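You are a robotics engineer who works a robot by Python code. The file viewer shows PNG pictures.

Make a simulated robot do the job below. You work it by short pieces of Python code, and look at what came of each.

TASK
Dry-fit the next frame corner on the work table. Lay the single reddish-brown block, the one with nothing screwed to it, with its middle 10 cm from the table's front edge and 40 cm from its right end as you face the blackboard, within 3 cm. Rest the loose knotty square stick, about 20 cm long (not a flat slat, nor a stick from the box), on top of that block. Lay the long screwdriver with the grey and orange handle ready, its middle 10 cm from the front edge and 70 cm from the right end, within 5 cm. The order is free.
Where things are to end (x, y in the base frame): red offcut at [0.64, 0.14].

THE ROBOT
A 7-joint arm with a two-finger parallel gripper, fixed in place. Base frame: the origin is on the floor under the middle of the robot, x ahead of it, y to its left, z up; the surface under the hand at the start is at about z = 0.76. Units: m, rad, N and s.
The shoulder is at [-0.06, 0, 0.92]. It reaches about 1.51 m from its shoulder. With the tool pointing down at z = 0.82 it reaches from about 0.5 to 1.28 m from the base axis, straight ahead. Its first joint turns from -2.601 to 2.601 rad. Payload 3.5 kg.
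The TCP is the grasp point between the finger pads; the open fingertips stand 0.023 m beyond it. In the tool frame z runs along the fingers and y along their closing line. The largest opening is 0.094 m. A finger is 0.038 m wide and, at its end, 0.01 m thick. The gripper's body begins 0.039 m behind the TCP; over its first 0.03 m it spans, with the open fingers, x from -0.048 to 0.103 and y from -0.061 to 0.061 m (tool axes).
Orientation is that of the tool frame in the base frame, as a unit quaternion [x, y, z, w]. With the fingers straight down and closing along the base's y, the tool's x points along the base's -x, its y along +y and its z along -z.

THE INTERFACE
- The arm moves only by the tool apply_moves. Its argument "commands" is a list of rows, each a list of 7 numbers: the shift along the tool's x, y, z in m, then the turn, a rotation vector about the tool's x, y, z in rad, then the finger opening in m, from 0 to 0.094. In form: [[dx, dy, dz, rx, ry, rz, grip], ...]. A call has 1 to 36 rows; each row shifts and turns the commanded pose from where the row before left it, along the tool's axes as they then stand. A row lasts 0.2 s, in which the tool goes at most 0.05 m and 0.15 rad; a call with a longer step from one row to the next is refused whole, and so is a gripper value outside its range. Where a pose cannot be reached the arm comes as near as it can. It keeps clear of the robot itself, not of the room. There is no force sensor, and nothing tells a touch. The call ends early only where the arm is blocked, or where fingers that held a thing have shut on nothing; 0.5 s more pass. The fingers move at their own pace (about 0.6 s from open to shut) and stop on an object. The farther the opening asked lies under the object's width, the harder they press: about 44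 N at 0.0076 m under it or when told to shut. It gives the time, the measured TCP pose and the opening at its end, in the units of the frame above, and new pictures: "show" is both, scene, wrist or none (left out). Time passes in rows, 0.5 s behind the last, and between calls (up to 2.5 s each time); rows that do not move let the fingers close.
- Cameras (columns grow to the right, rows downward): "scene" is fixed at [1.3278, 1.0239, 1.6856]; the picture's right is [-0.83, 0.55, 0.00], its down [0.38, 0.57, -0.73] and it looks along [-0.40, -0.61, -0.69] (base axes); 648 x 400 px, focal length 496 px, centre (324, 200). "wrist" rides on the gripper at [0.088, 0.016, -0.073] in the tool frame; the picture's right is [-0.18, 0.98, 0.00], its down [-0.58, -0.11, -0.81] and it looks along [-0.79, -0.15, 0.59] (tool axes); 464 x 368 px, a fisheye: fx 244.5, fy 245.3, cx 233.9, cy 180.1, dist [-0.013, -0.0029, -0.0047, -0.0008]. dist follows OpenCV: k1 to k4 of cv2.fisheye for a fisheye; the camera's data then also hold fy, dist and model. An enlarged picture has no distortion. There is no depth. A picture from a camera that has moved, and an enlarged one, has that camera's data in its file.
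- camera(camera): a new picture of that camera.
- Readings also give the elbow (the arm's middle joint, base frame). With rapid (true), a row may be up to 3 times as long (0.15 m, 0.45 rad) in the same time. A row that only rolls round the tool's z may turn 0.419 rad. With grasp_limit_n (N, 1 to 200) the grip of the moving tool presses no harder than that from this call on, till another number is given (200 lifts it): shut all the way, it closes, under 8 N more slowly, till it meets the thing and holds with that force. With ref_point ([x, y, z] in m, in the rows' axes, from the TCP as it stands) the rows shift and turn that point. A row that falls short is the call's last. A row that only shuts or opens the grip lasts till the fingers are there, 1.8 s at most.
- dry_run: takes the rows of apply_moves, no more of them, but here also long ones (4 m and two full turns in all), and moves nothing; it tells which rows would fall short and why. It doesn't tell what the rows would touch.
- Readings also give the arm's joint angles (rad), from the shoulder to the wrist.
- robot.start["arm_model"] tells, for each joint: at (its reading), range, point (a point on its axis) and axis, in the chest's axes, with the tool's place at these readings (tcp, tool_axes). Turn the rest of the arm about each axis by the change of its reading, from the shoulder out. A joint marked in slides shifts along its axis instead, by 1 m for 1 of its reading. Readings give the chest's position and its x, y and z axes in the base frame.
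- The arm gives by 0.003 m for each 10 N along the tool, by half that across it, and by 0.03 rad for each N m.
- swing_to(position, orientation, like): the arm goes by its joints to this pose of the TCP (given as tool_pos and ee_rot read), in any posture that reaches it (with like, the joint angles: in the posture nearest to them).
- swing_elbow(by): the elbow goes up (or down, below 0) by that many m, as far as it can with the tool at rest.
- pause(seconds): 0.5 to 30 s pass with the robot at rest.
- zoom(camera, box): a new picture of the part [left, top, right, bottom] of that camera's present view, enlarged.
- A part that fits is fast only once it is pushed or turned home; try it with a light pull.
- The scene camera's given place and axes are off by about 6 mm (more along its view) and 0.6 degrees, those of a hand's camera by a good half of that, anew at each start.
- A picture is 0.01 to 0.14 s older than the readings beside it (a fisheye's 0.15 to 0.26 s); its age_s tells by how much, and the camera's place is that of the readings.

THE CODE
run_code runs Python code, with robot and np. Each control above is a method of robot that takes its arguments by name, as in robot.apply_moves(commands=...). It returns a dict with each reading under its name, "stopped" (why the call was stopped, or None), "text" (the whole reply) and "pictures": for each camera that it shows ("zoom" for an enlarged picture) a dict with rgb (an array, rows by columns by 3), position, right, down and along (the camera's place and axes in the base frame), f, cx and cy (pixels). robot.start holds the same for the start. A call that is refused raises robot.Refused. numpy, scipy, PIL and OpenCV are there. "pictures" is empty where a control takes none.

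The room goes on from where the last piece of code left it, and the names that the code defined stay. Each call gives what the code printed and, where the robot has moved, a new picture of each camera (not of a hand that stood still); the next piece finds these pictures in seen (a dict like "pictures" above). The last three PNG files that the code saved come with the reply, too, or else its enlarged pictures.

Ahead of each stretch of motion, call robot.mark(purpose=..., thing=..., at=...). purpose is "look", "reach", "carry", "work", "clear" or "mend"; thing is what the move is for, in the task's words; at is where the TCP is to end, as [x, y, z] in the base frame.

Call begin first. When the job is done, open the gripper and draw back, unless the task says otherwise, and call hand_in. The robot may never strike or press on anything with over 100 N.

Request:
begin()

```text
The code runs in /workdir/runs/start0.
clock: 0.0
tool_pos: [0.9061, 0.0649, 1.0103]
ee_rot: [0.0, 1.0, -0.001, 0.0]
finger_gap: 0.094
joint angles: [-0.066, 1.836, 0.206, 0.258, 0.0, -1.836, 0.066]
elbow: [0.8114, 0.0575, 1.1582]
chest position: [-0.0607, 0.0006, 0.9197]
chest axes: [[1.0, 0.0, 0.0001], [0.0, 1.0, -0.0003], [-0.0001, 0.0003, 1.0]]
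at 0 s; pictures: scene, wrist
```

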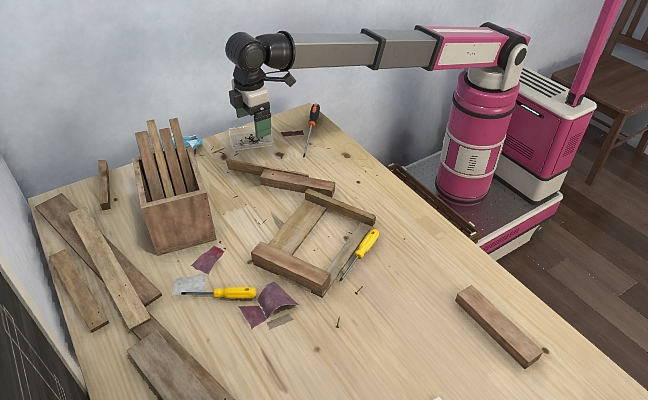

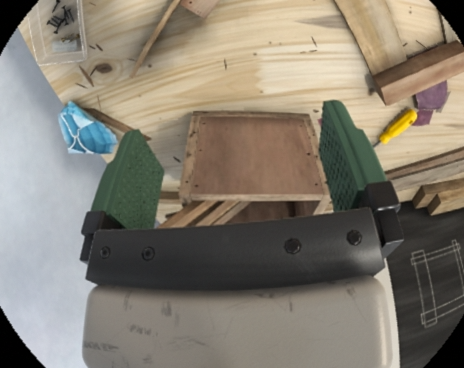

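```python
from PIL import Image
import cv2
print(robot.start.keys())
print(robot.start['arm_model'])
for k,v in robot.start['pictures'].items():
    print(k,{a:b for a,b in v.items() if a!='rgb'})
Image.fromarray(robot.start['pictures']['scene']['rgb']).resize((1620,1000),Image.LANCZOS).save('s.png')
z1=robot.zoom(camera='scene',box=[200,90,400,215])
Image.fromarray(z1['pictures']['zoom']['rgb']).save('z1.png')
z2=robot.zoom(camera='scene',box=[420,260,620,385])
Image.fromarray(z2['pictures']['zoom']['rgb']).save('z2.png')
print(z1['text'], z1['pictures']['zoom']['rgb'].shape)
```

```text
dict_keys(['stopped', 'text', 'clock', 'tool_pos', 'ee_rot', 'finger_gap', 'joint angles', 'elbow', 'chest position', 'chest axes', 'pictures', 'arm_model'])
{'at': [-0.06685, 1.83591, 0.20543, 0.25779, 0.0, -1.83609, 0.06702], 'range': [[-2.56563, 2.56563], [0.66323, 2.40855], [0.0, 0.40143], [0.0, 0.40143], [-2.86234, 2.86234], [-2.00713, 2.00713], [-3.00197, 3.00197]], 'point': [[0.0001, -0.0002, -0.1291], [0.0001, -0.0003, 0.0009], [0.6024, 0.04, 0.1648], [0.8698, 0.0579, 0.2376], [0.8698, 0.0579, 0.2376], [0.9661, 0.0644, 0.2638], [0.9661, 0.0644, 0.1988]], 'axis': [[-0.0001, 0.0003, -1.0], [0.0669, -0.9978, -0.0003], [0.9629, 0.0644, 0.262], [0.9629, 0.0644, 0.262], [0.9629, 0.0644, 0.262], [0.0668, -0.9978, -0.0003], [-0.0001, 0.0003, -1.0]], 'slides': [False, False, True, True, False, False, False], 'tcp': [0.966, 0.0644, 0.0918], 'tool_axes': [[-1.0, 0.0001, 0.0001], [0.0001, 1.0, 0.0003], [-0.0001, 0.0003, -1.0]]}
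scene {'position': array([1.3278, 1.0239, 1.6856]), 'right': array([-0.8343,  0.5513,  0.    ]), 'down': array([ 0.3792,  0.5738, -0.7259]), 'along': array([-0.4002, -0.6056, -0.6878]), 'f': 495.8, 'cx': 324.0, 'cy': 200.0, 'age_s': 0.06}
wrist {'position': array([0.8189, 0.0806, 1.0838]), 'right': array([ 1.839e-01,  9.830e-01, -1.000e-04]), 'down': array([ 0.5808, -0.1086,  0.8068]), 'along': array([ 0.793 , -0.1484, -0.5909]), 'f': 244.5, 'cx': 233.9, 'cy': 180.1, 'fy': 245.3, 'dist': array([-0.013 , -0.0029, -0.0047, -0.0008]), 'model': 'fisheye', 'age_s': 0.217}
3.20 times; it has an f, cx and cy of its own (400, 648, 3)
at 0 s; pictures: s.png, z1.png, z2.png
```

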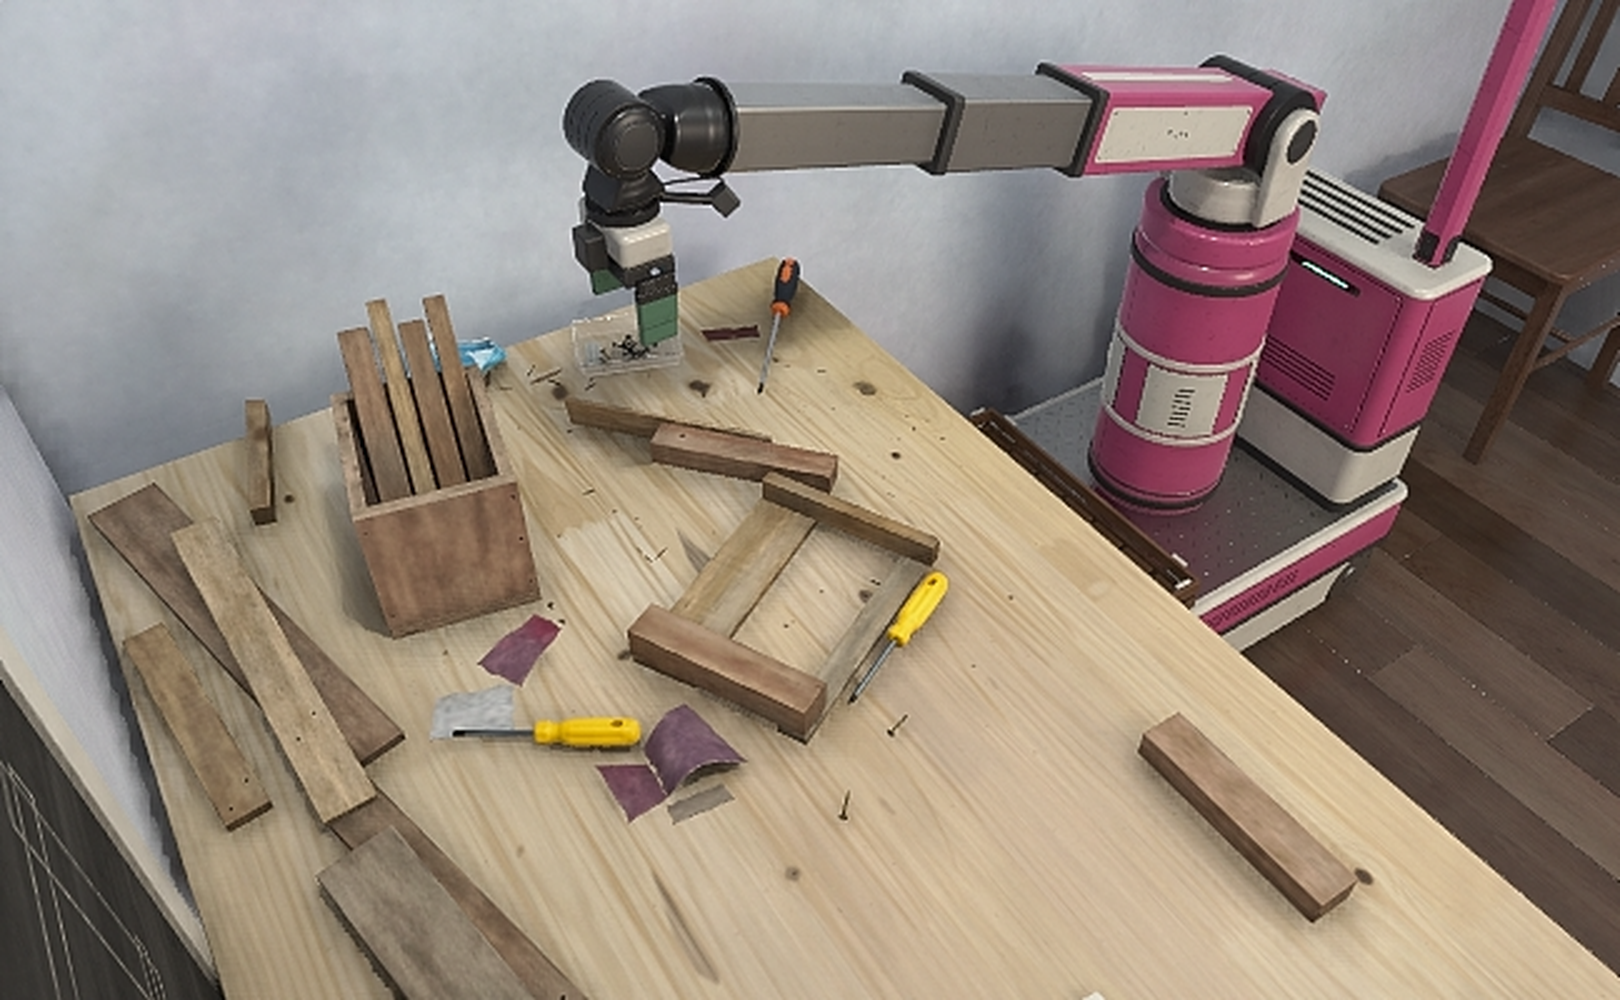

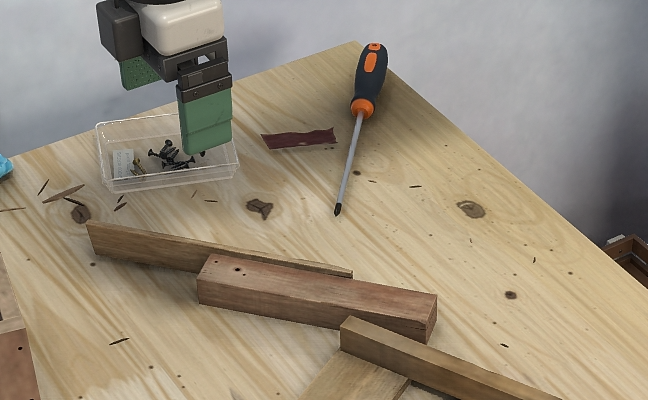

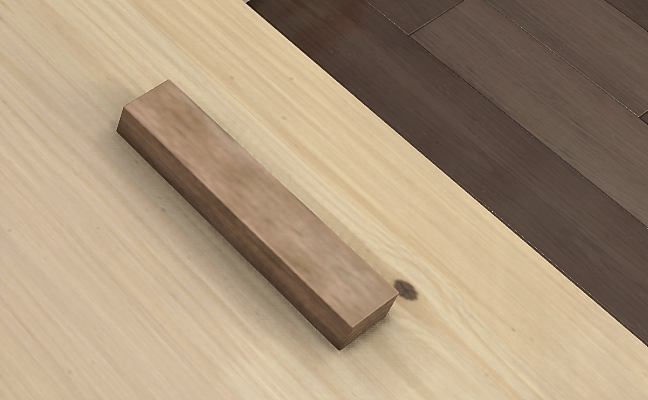

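```python
S=robot.start['pictures']['scene']
def ray(p,u,v):
    if p.get('model')=='fisheye':
        K=np.array([[p['f'],0,p['cx']],[0,p['fy'],p['cy']],[0,0,1.]])
        a,b=cv2.fisheye.undistortPoints(np.array([[[u,v]]],float),K,np.array(p['dist'],float))[0,0]
    else:
        a=(u-p['cx'])/p['f']; b=(v-p['cy'])/p.get('fy',p['f'])
    d=p['along']+a*p['right']+b*p['down']
    return np.array(p['position']),d/np.linalg.norm(d)
def hit(p,u,v,z=0.76):
    o,d=ray(p,u,v); return o+d*(z-o[2])/d[2]
def proj(p,P):
    P=np.atleast_2d(P)-p['position']
    c=np.stack([P@p['right'],P@p['down'],P@p['along']],1)
    if p.get('model')=='fisheye':
        r=np.hypot(c[:,0],c[:,1]); th=np.arctan2(r,c[:,2]); k=p['dist']
        td=th*(1+k[0]*th**2+k[1]*th**4+k[2]*th**6+k[3]*th**8)
        return np.stack([p['cx']+p['f']*td*c[:,0]/r,p['cy']+p['fy']*td*c[:,1]/r],1)
    return np.stack([p['cx']+p['f']*c[:,0]/c[:,2],p['cy']+p.get('fy',p['f'])*c[:,1]/c[:,2]],1)
def ortho(p,x0,x1,y0,y1,z=0.76,res=0.001,grid=0.1):
    # up = +x, left = +y
    xs=np.arange(x1,x0,-res); ys=np.arange(y1,y0,-res)
    X,Y=np.meshgrid(xs,ys,indexing='ij')
    uv=proj(p,np.stack([X.ravel(),Y.ravel(),np.full(X.size,z)],1)).reshape(*X.shape,2).astype(np.float32)
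    im=cv2.remap(p['rgb'],uv[...,0],uv[...,1],cv2.INTER_CUBIC)
    if grid:
        ov=im.copy()
        for x in np.arange(np.ceil(x0/grid)*grid,x1,grid):
            r=int(round((x1-x)/res)); cv2.line(ov,(0,r),(im.shape[1],r),(0,0,255),1); cv2.putText(im,f'{x:.2f}',(2,r-2),0,0.4,(255,0,0),1);cv2.putText(ov,f'{x:.2f}',(2,r-2),0,0.4,(255,0,0),1)
        for y in np.arange(np.ceil(y0/grid)*grid,y1,grid):
            c=int(round((y1-y)/res)); cv2.line(ov,(c,0),(c,im.shape[0]),(0,0,255),1); cv2.putText(im,f'{y:.2f}',(c+2,12),0,0.4,(255,0,0),1);cv2.putText(ov,f'{y:.2f}',(c+2,12),0,0.4,(255,0,0),1)
        im=cv2.addWeighted(im,0.7,ov,0.3,0)
    return im
def save(im,n): Image.fromarray(im).save(n)
np.set_printoptions(precision=4,suppress=True)
save(ortho(S,0.4,1.5,-0.4,0.9),'o.png')
for uv in [(310,103),(648,391),(28,198),(87,395)]: print(uv,hit(S,*uv))
def zoom(cam,box,n=None):
    z=robot.zoom(camera=cam,box=box)['pictures']['zoom']
    if n: Image.fromarray(z['rgb']).resize((z['rgb'].shape[1]*2,z['rgb'].shape[0]*2),Image.LANCZOS).save(n)
    return z
z3=zoom('scene',[55,150,163,217],'z3.png')
z4=zoom('scene',[230,170,400,305],'z4.png')
```

```text
(310, 103) [ 0.5632 -0.2199  0.76  ]
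(648, 391) [0.563  1.0007 0.76  ]
(28, 198) [ 1.458  -0.2425  0.76  ]
(87, 395) [1.4683 0.412  0.76  ]
at 0 s; pictures: o.png, z3.png, z4.png
```

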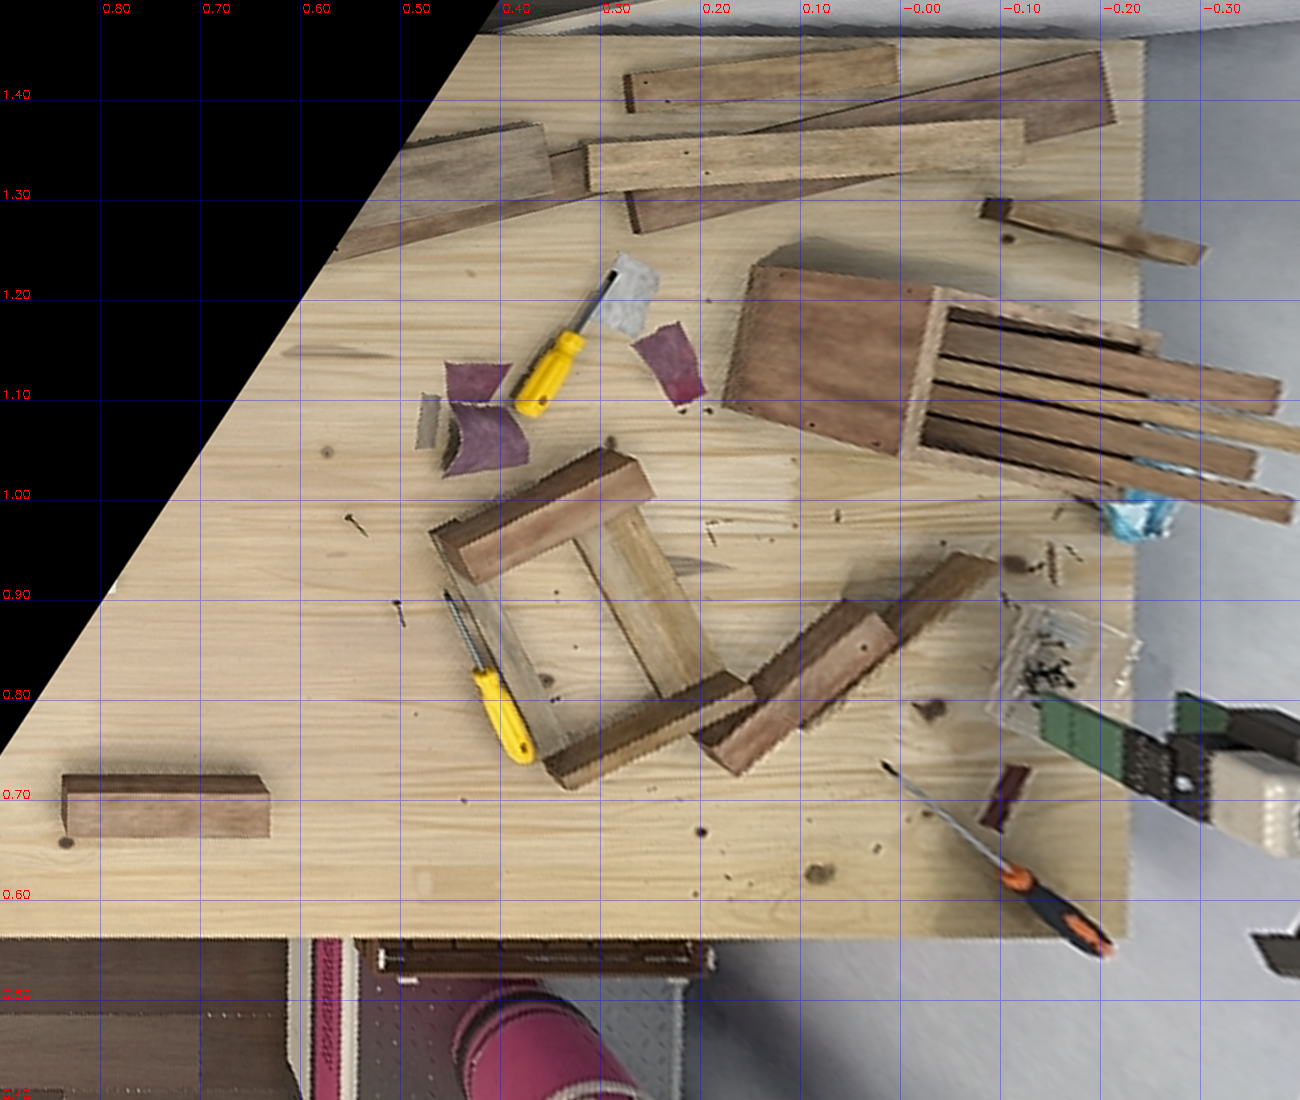

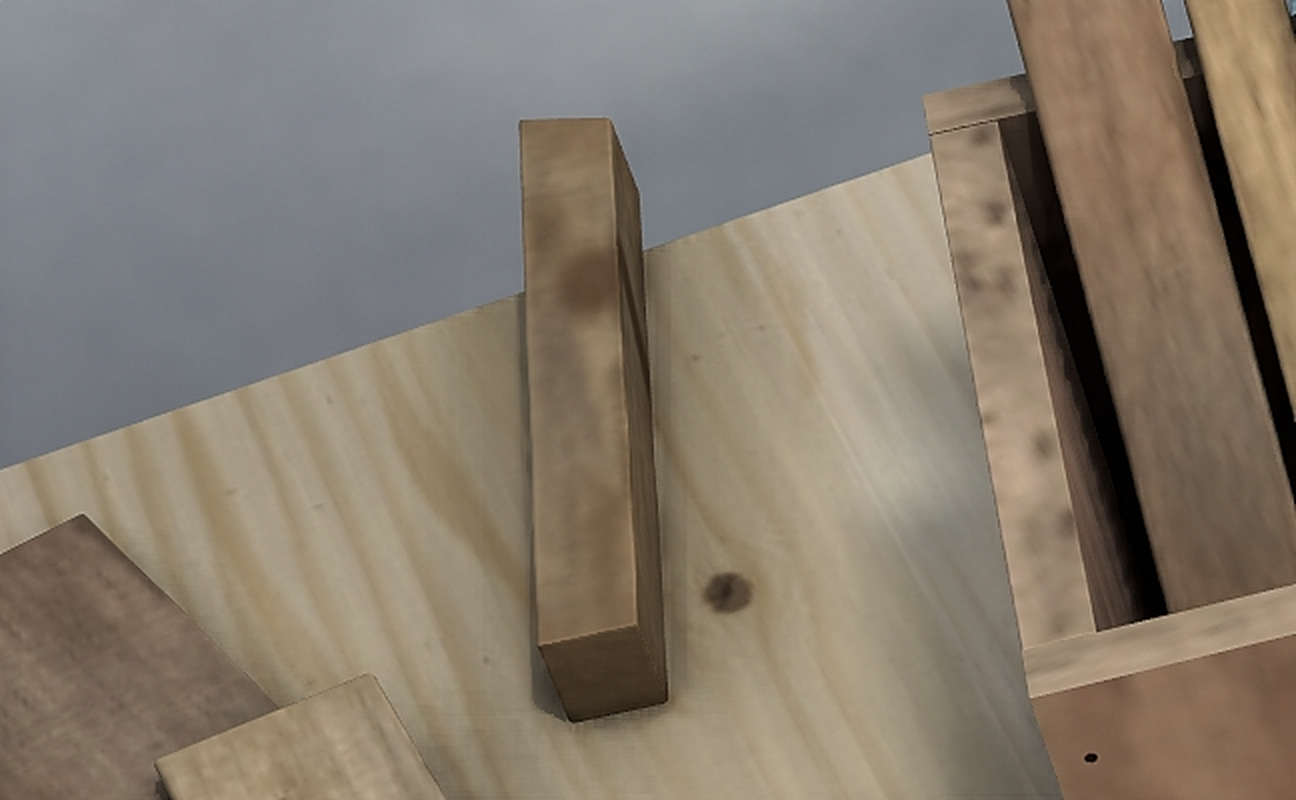

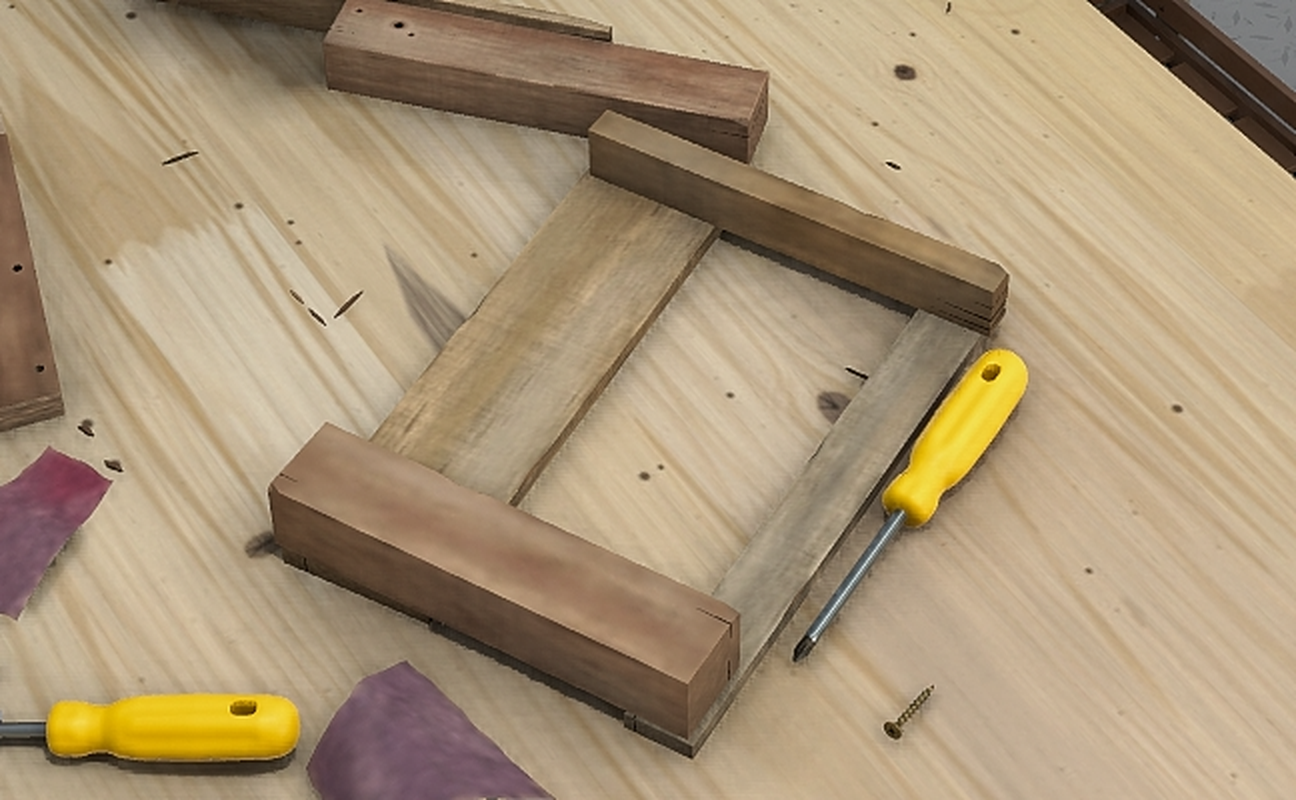

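```python
W0=robot.camera(camera='wrist')['pictures']['wrist']
Image.fromarray(W0['rgb']).resize((1392,1104),Image.LANCZOS).save('w.png')
save(ortho(W0,0.6,1.5,-0.4,0.7),'o.png')
wz1=zoom('wrist',[20,0,200,160],'z1.png')
print({a:b for a,b in wz1.items() if a!='rgb'})
```

```text
{'position': array([0.8189, 0.0806, 1.0838]), 'right': array([ 0.1839,  0.983 , -0.0001]), 'down': array([ 0.5808, -0.1086,  0.8068]), 'along': array([ 0.793 , -0.1484, -0.5909]), 'f': 225.1, 'cx': 482.4, 'cy': 482.4, 'age_s': 0.217}
at 0 s; pictures: w.png, o.png, z1.png
```

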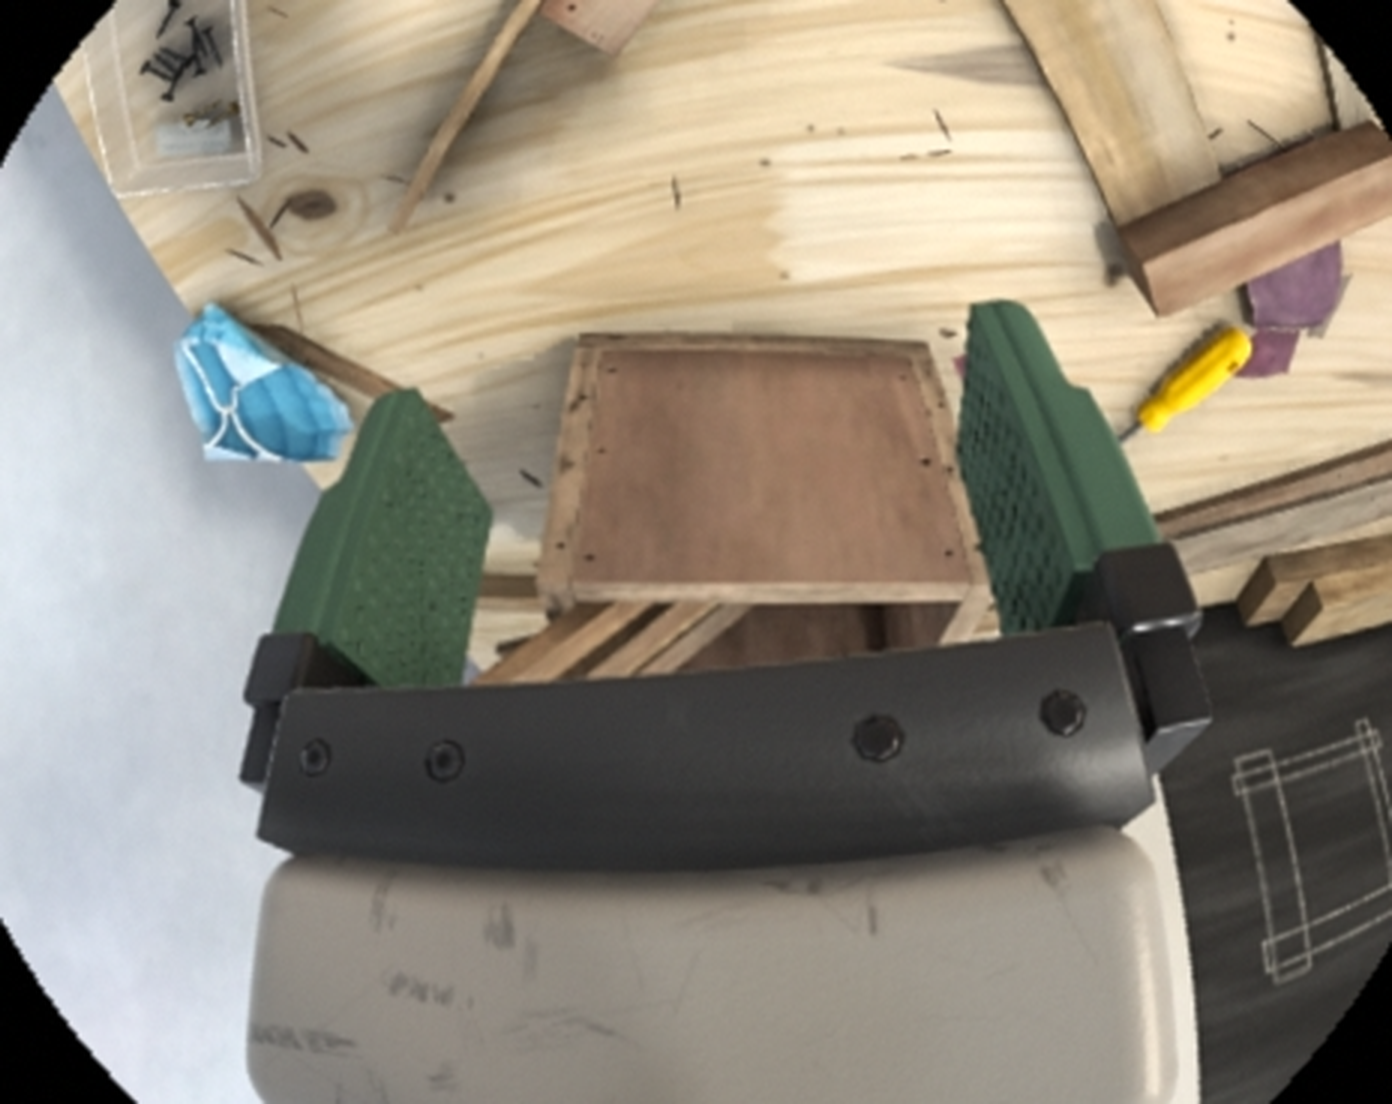

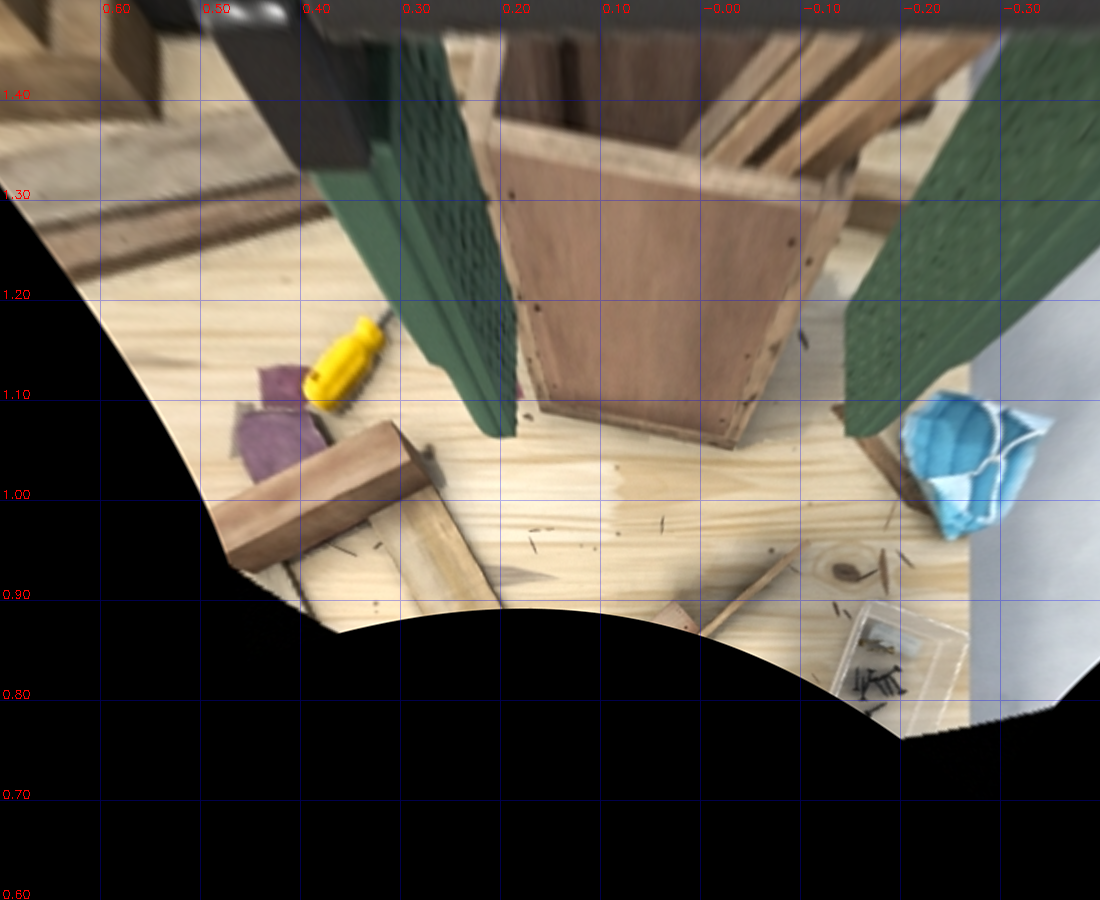

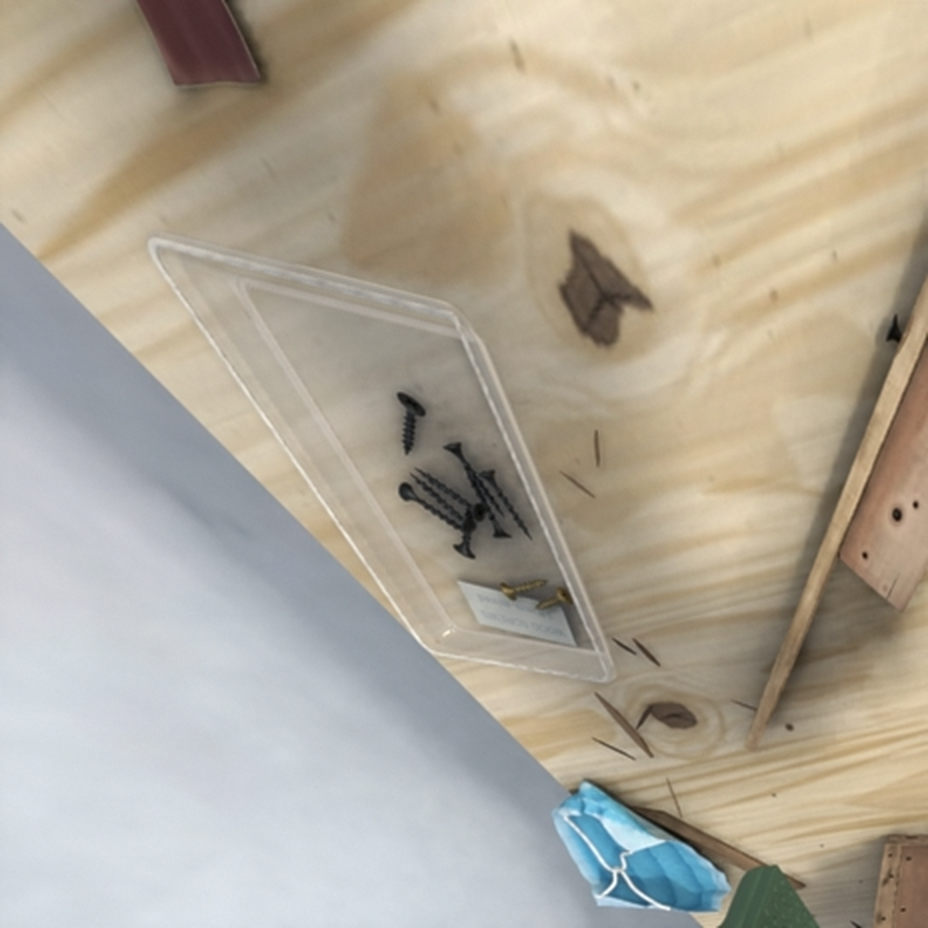

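```python
wz2=zoom('wrist',[380,110,464,230],'z1.png')
wz3=zoom('wrist',[180,0,340,130])
wz4=zoom('wrist',[300,0,464,150])
sz5=zoom('scene',[190,125,320,205]); sz6=zoom('scene',[200,180,330,260])
def mosaic(ps,*a,**k):
    out=None
    for p in ps:
        im=ortho(p,*a,grid=0,**k)
        if out is None: out=im
        else:
            m=cv2.erode((im.sum(2)>0).astype(np.uint8),np.ones((5,5),np.uint8))>0
            out[m]=im[m]
    return out
A=mosaic([wz4,wz1,wz3],0.65,1.15,-0.3,0.5,res=0.0006); B=mosaic([S,z1['pictures']['zoom'],z4,sz5,sz6],0.65,1.15,-0.3,0.5,res=0.0006)
save(A,'a.png'); save(B,'b.png')
```

```text
at 0 s; pictures: z1.png, a.png, b.png
```

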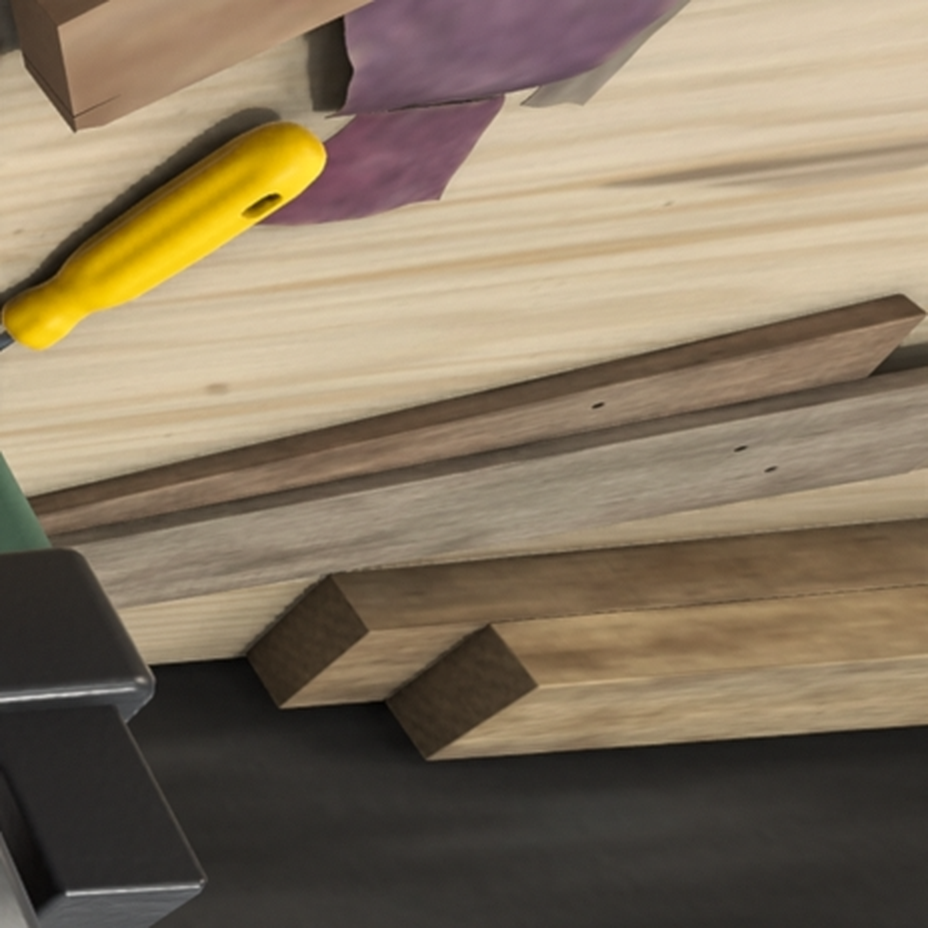

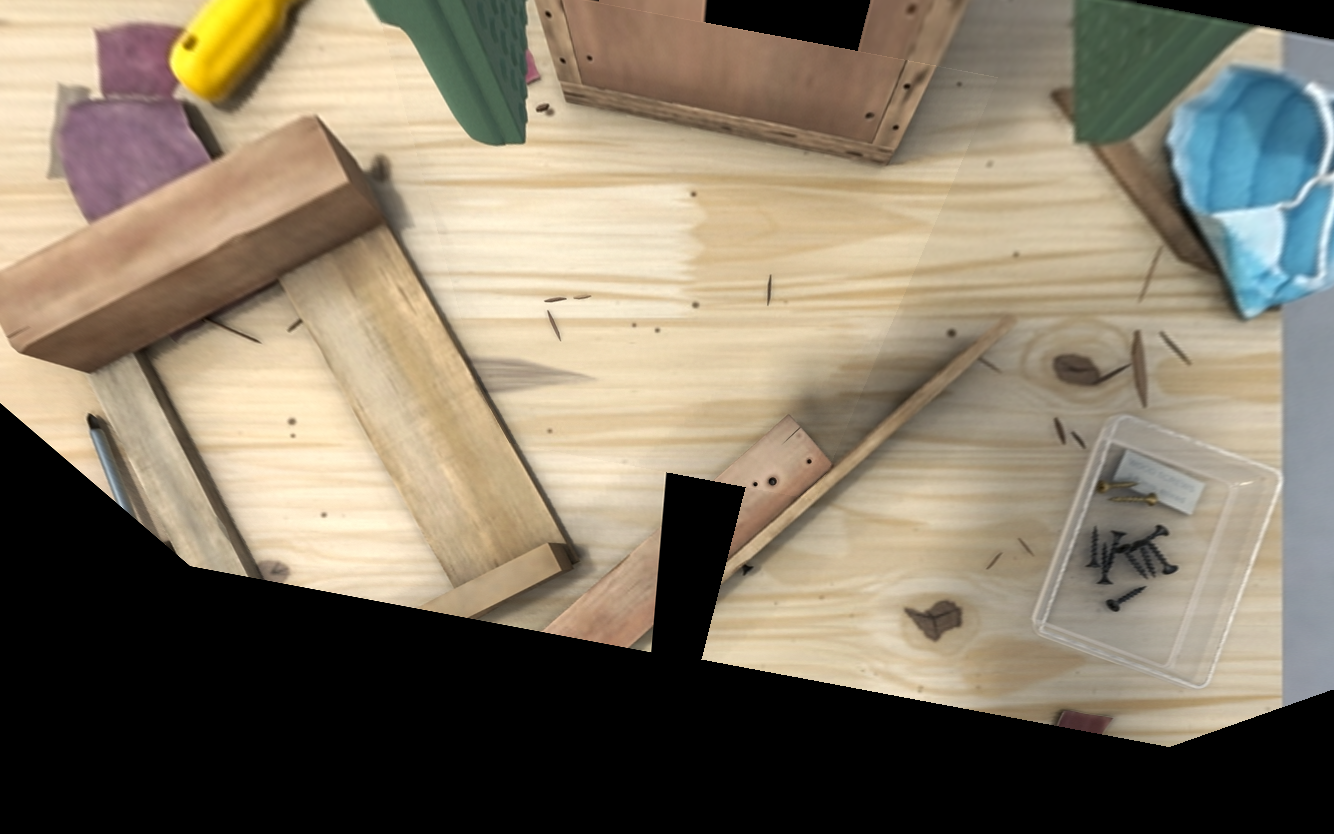

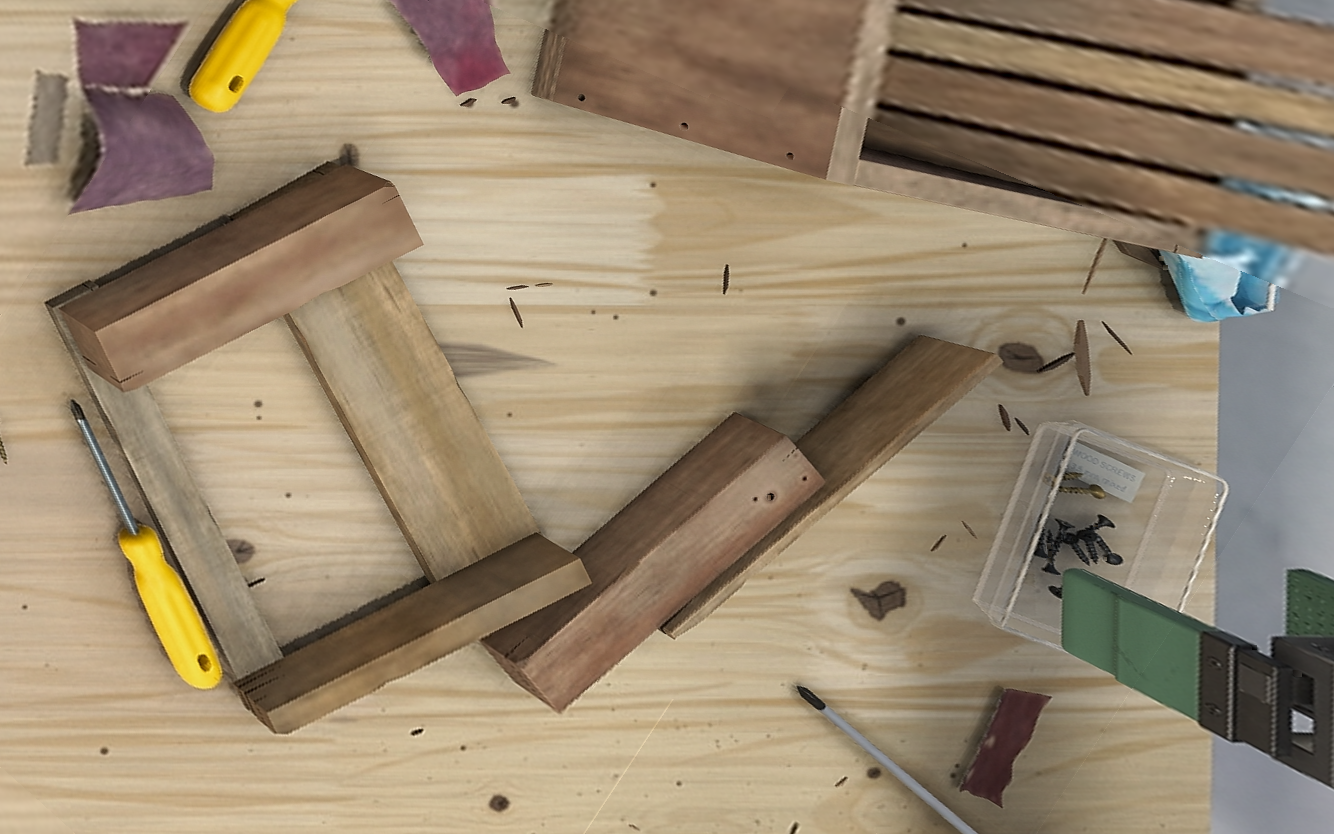

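```python
from scipy.spatial.transform import Rotation as Rot
from scipy.optimize import least_squares
pairs=[((693,194),(653,185),1),((696,304),(653,293),1),((657,330),(615,317),1),((634,325),(593,312),1),((951,333),(901,321),1),((1016,254),(964,245),1),((292,422),(258,404),1),((324,515),(288,495),1),((550,431),(510,414),1),((938,640),(881,619),1),((905,608),(851,589),1),((1060,430),(1005,417),0),((96,30),(76,19),0),((772,482),(770,496),0),((809,461),(805,478),0)]
def o2w(px,x1=1.15,y1=0.5,res=0.0006,z=0.76): return np.array([x1-px[1]*res,y1-px[0]*res,z])
def unit(v): return v/np.linalg.norm(v)
R0=Rot.from_quat(robot.start['ee_rot']).as_matrix()
# observation: (kind, origin, dir, Rtool)
pts=[]
for a,b,t in pairs:
    pts.append(dict(table=t,obs=[('w',W0['position'],unit(o2w(a)-W0['position']),R0),('s',S['position'],unit(o2w(b)-S['position']),None)]))
zf=zoom('scene',[215,90,323,157],'z1.png')
ze=zoom('scene',[540,310,648,400],'z2.png')
zb=zoom('scene',[0,170,108,237],'z3.png')
T=np.array(robot.start['tool_pos'])
print(proj(zf,[T+[0.019,0.057,-0.023],T+[-0.019,0.057,-0.023],T+[0.019,-0.047,-0.023]])*2)
```

```text
[[500.8685 499.1242]
 [667.0466 438.5079]
 [269.9807 257.6818]]
at 0 s; pictures: z1.png, z2.png, z3.png
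```

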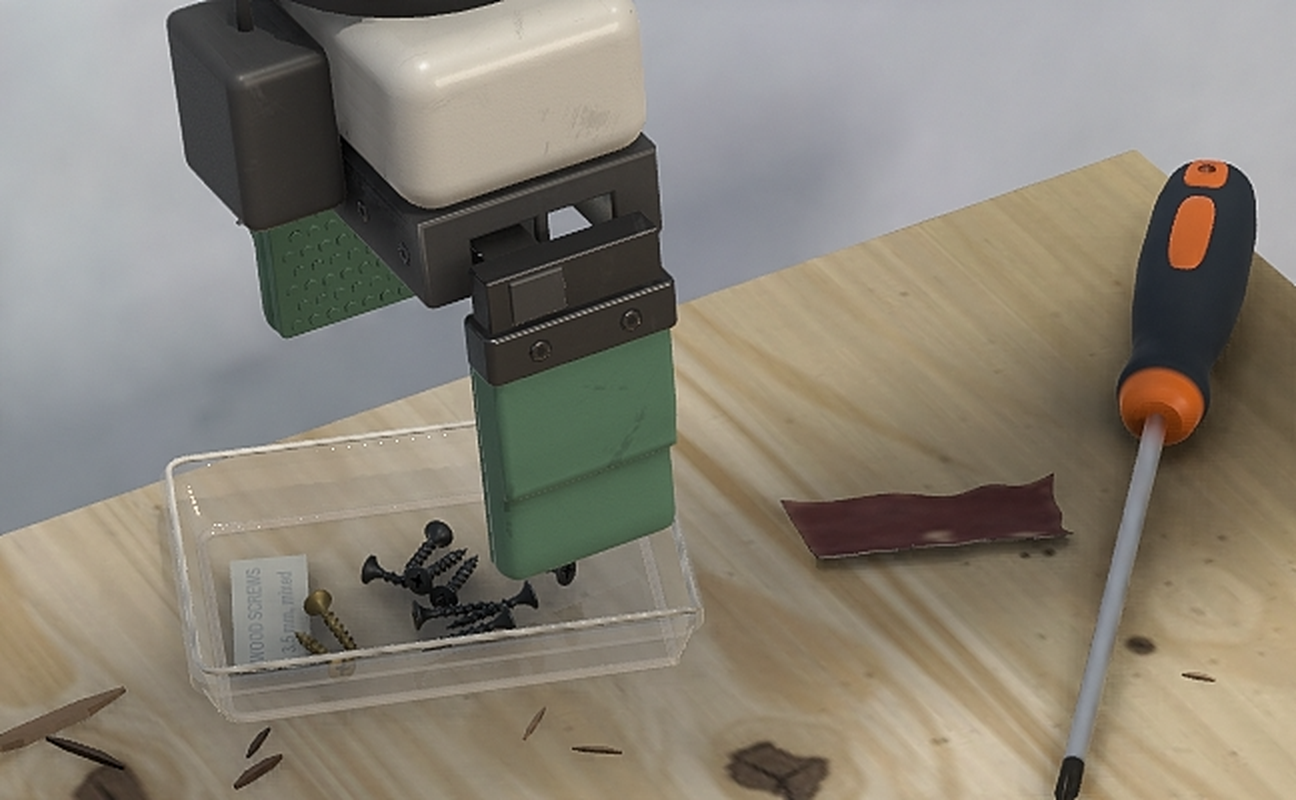

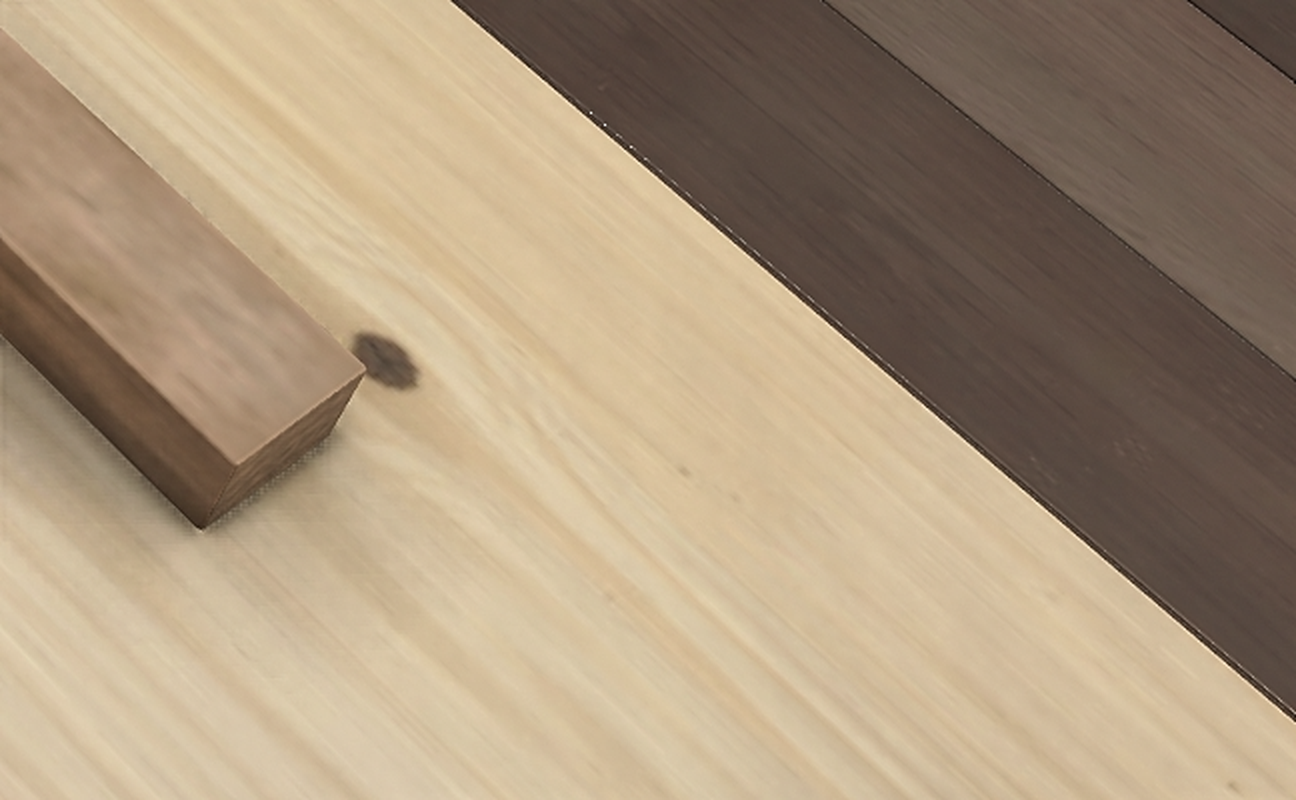

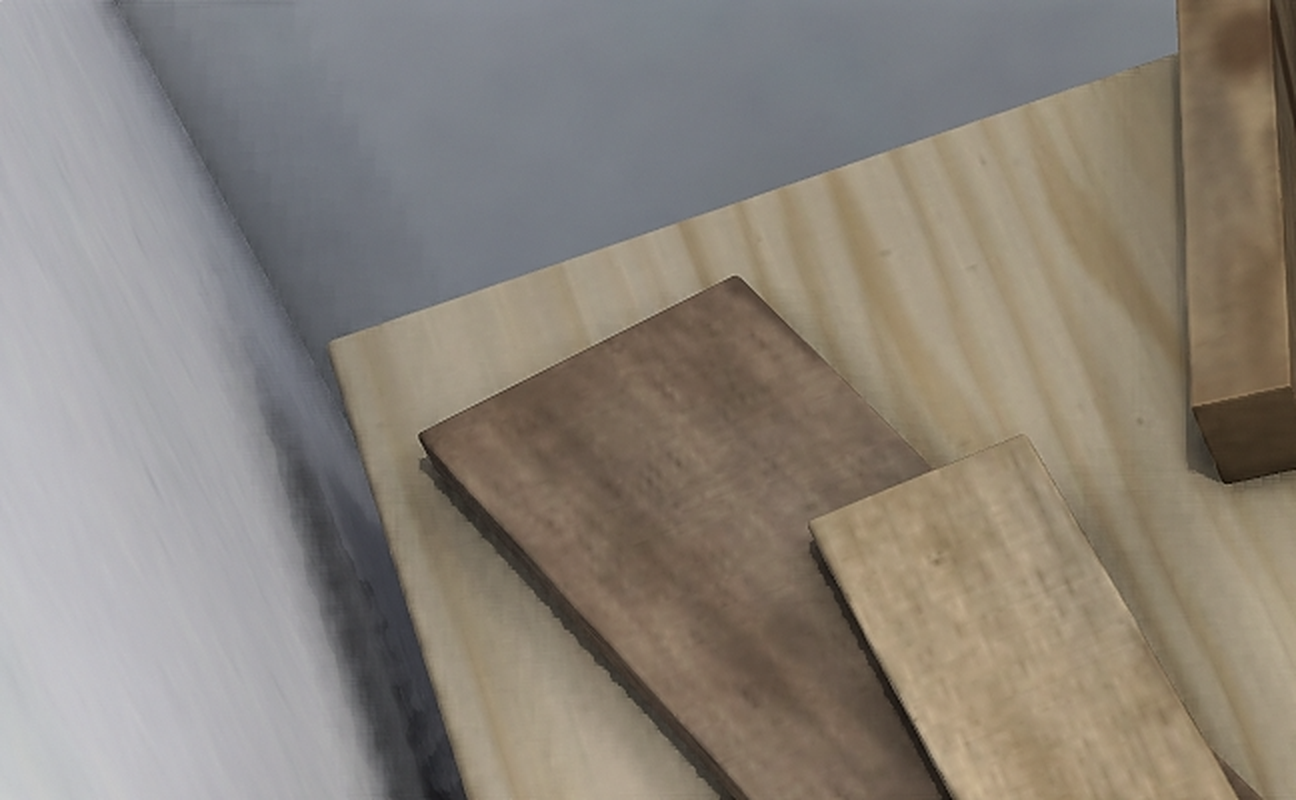

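```python
def sob(p,u,v,k=2):
    o,d=ray(p,(u+.5)/k-.5,(v+.5)/k-.5); return ('s',o,d,None)
known=[(sob(zf,508,583),T+[0.019,0.057,-0.023]),(sob(zf,675,524),T+[-0.019,0.057,-0.023]),(sob(zf,282,341),T+[0.019,-0.047,-0.023])]
edges=[(sob(zf,1136,149),0),(sob(zf,1136,149),1),(sob(ze,452,0),0),(sob(ze,1295,721),0),(sob(zb,328,342),1),(sob(zf,0,535),1),
       (('w',W0['position'],unit(o2w((1282,340))-W0['position']),R0),1),(('w',W0['position'],unit(o2w((1282,700))-W0['position']),R0),1)]
def corr(ob,c):
    k,o,d,R=ob
    if k=='s': return o+c[0:3],Rot.from_rotvec(c[3:6]).apply(d)
    return o+R@c[6:9],Rot.from_rotvec(R@c[9:12]).apply(d)
def tri(rays):
    Am=sum(np.eye(3)-np.outer(d,d) for o,d in rays); b=sum((np.eye(3)-np.outer(d,d))@o for o,d in rays)
    return np.linalg.solve(Am,b)
def BA():
    x0=np.concatenate([np.zeros(12),[0.76,0.54,-0.26]]+[tri([(o[1],o[2]) for o in p['obs']]) for p in pts])
    def res(x):
        r=list(x[0:3]/0.006)+list(x[3:6]/0.01)+list(x[6:9]/0.003)+list(x[9:12]/0.005)+[(x[12]-0.76)/0.004,(x[13]-.54)/0.004,(x[14]+.26)/0.004]
        for i,p in enumerate(pts):
            P=x[15+3*i:18+3*i]
            if p['table']: r.append((P[2]-x[12])/0.0003)
            for ob in p['obs']:
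                o,d=corr(ob,x); r+=list(np.cross(P-o,d)/0.0007)
        for ob,P in known:
            o,d=corr(ob,x); r+=list(np.cross(P-o,d)/0.0015)
        for ob,ax in edges:
            o,d=corr(ob,x); P=o+d*(x[12]-o[2])/d[2]; r.append((P[ax]-x[13+ax])/0.001)
        return np.array(r)
    s=least_squares(res,x0); sd=np.sqrt(np.diag(np.linalg.inv(s.jac.T@s.jac)))
    print('cost',s.cost,len(s.fun),'max',abs(s.fun).max()); print(s.x[:15]); print(sd[:15])
    return s.x
C=BA()
def fix(p,R=None):
    q=dict(p)
    if R is None: dp=C[0:3]; r=Rot.from_rotvec(C[3:6])
    else: dp=R@C[6:9]; r=Rot.from_rotvec(R@C[9:12])
    q['position']=p['position']+dp
    for k in('right','down','along'): q[k]=r.apply(np.array(p[k]))
    return q
ZT=C[12]
def h2(p,u,v,z,k=2): return hit(p,(u+.5)/k-.5,(v+.5)/k-.5,z)
def height(p,bot,top,k=2):
    B=h2(p,*bot,ZT,k); o,d=ray(p,(top[0]+.5)/k-.5,(top[1]+.5)/k-.5)
    t=(B[:2]-o[:2])@d[:2]/(d[:2]@d[:2]); P=o+t*d
    return B,P
zz=fix(z2['pictures']['zoom'])
print('block',height(zz,(340,350),(351,328),1),height(zz,(117,131),(123,108),1))
hb=height(zz,(340,350),(351,328),1)[1][2]
print([h2(zz,*uv,hb,1) for uv in [(123,108),(168,79),(399,293),(351,328)]])
zz=fix(z3)
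print('stick',height(zz,(570,722),(539,645)),height(zz,(667,701),(637,625)))
hs=height(zz,(570,722),(539,645))[1][2]
print([h2(zz,*uv,hs) for uv in [(539,645),(637,625),(611,118),(520,120)]])
save(ortho(fix(S),0.4,1.5,-0.4,0.9,z=ZT),'o.png')
zx=zoom('scene',[90,110,250,265],'z1.png')
zs=zoom('scene',[258,97,366,164],'z2.png')
```

```text
cost 4.401122825454554 133 max 0.9045758591328971
[-0.0042 -0.0002  0.0037 -0.0074  0.009   0.0073  0.0015  0.002   0.0016
 -0.0029  0.0018  0.0021  0.7609  0.5424 -0.2624]
[0.0032 0.0044 0.0035 0.002  0.0015 0.0017 0.0015 0.0019 0.0017 0.0026
 0.0033 0.0019 0.0018 0.002  0.0026]
block (array([0.7079, 0.8264, 0.7609]), array([0.7081, 0.8258, 0.7874])) (array([0.7081, 0.628 , 0.7609]), array([0.7084, 0.6274, 0.7874]))
[array([0.7084, 0.6274, 0.7874]), array([0.6639, 0.6264, 0.7874]), array([0.6635, 0.8261, 0.7874]), array([0.7081, 0.8258, 0.7874])]
stick (array([ 1.2975, -0.1028,  0.7609]), array([ 1.2973, -0.1028,  0.7846])) (array([ 1.2773, -0.0979,  0.7609]), array([ 1.2772, -0.0979,  0.7844]))
[array([ 1.2973, -0.1028,  0.7846]), array([ 1.2772, -0.0976,  0.7846]), array([ 1.232 , -0.2855,  0.7846]), array([ 1.251 , -0.2968,  0.7846])]
at 0 s; pictures: o.png, z1.png, z2.png
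```

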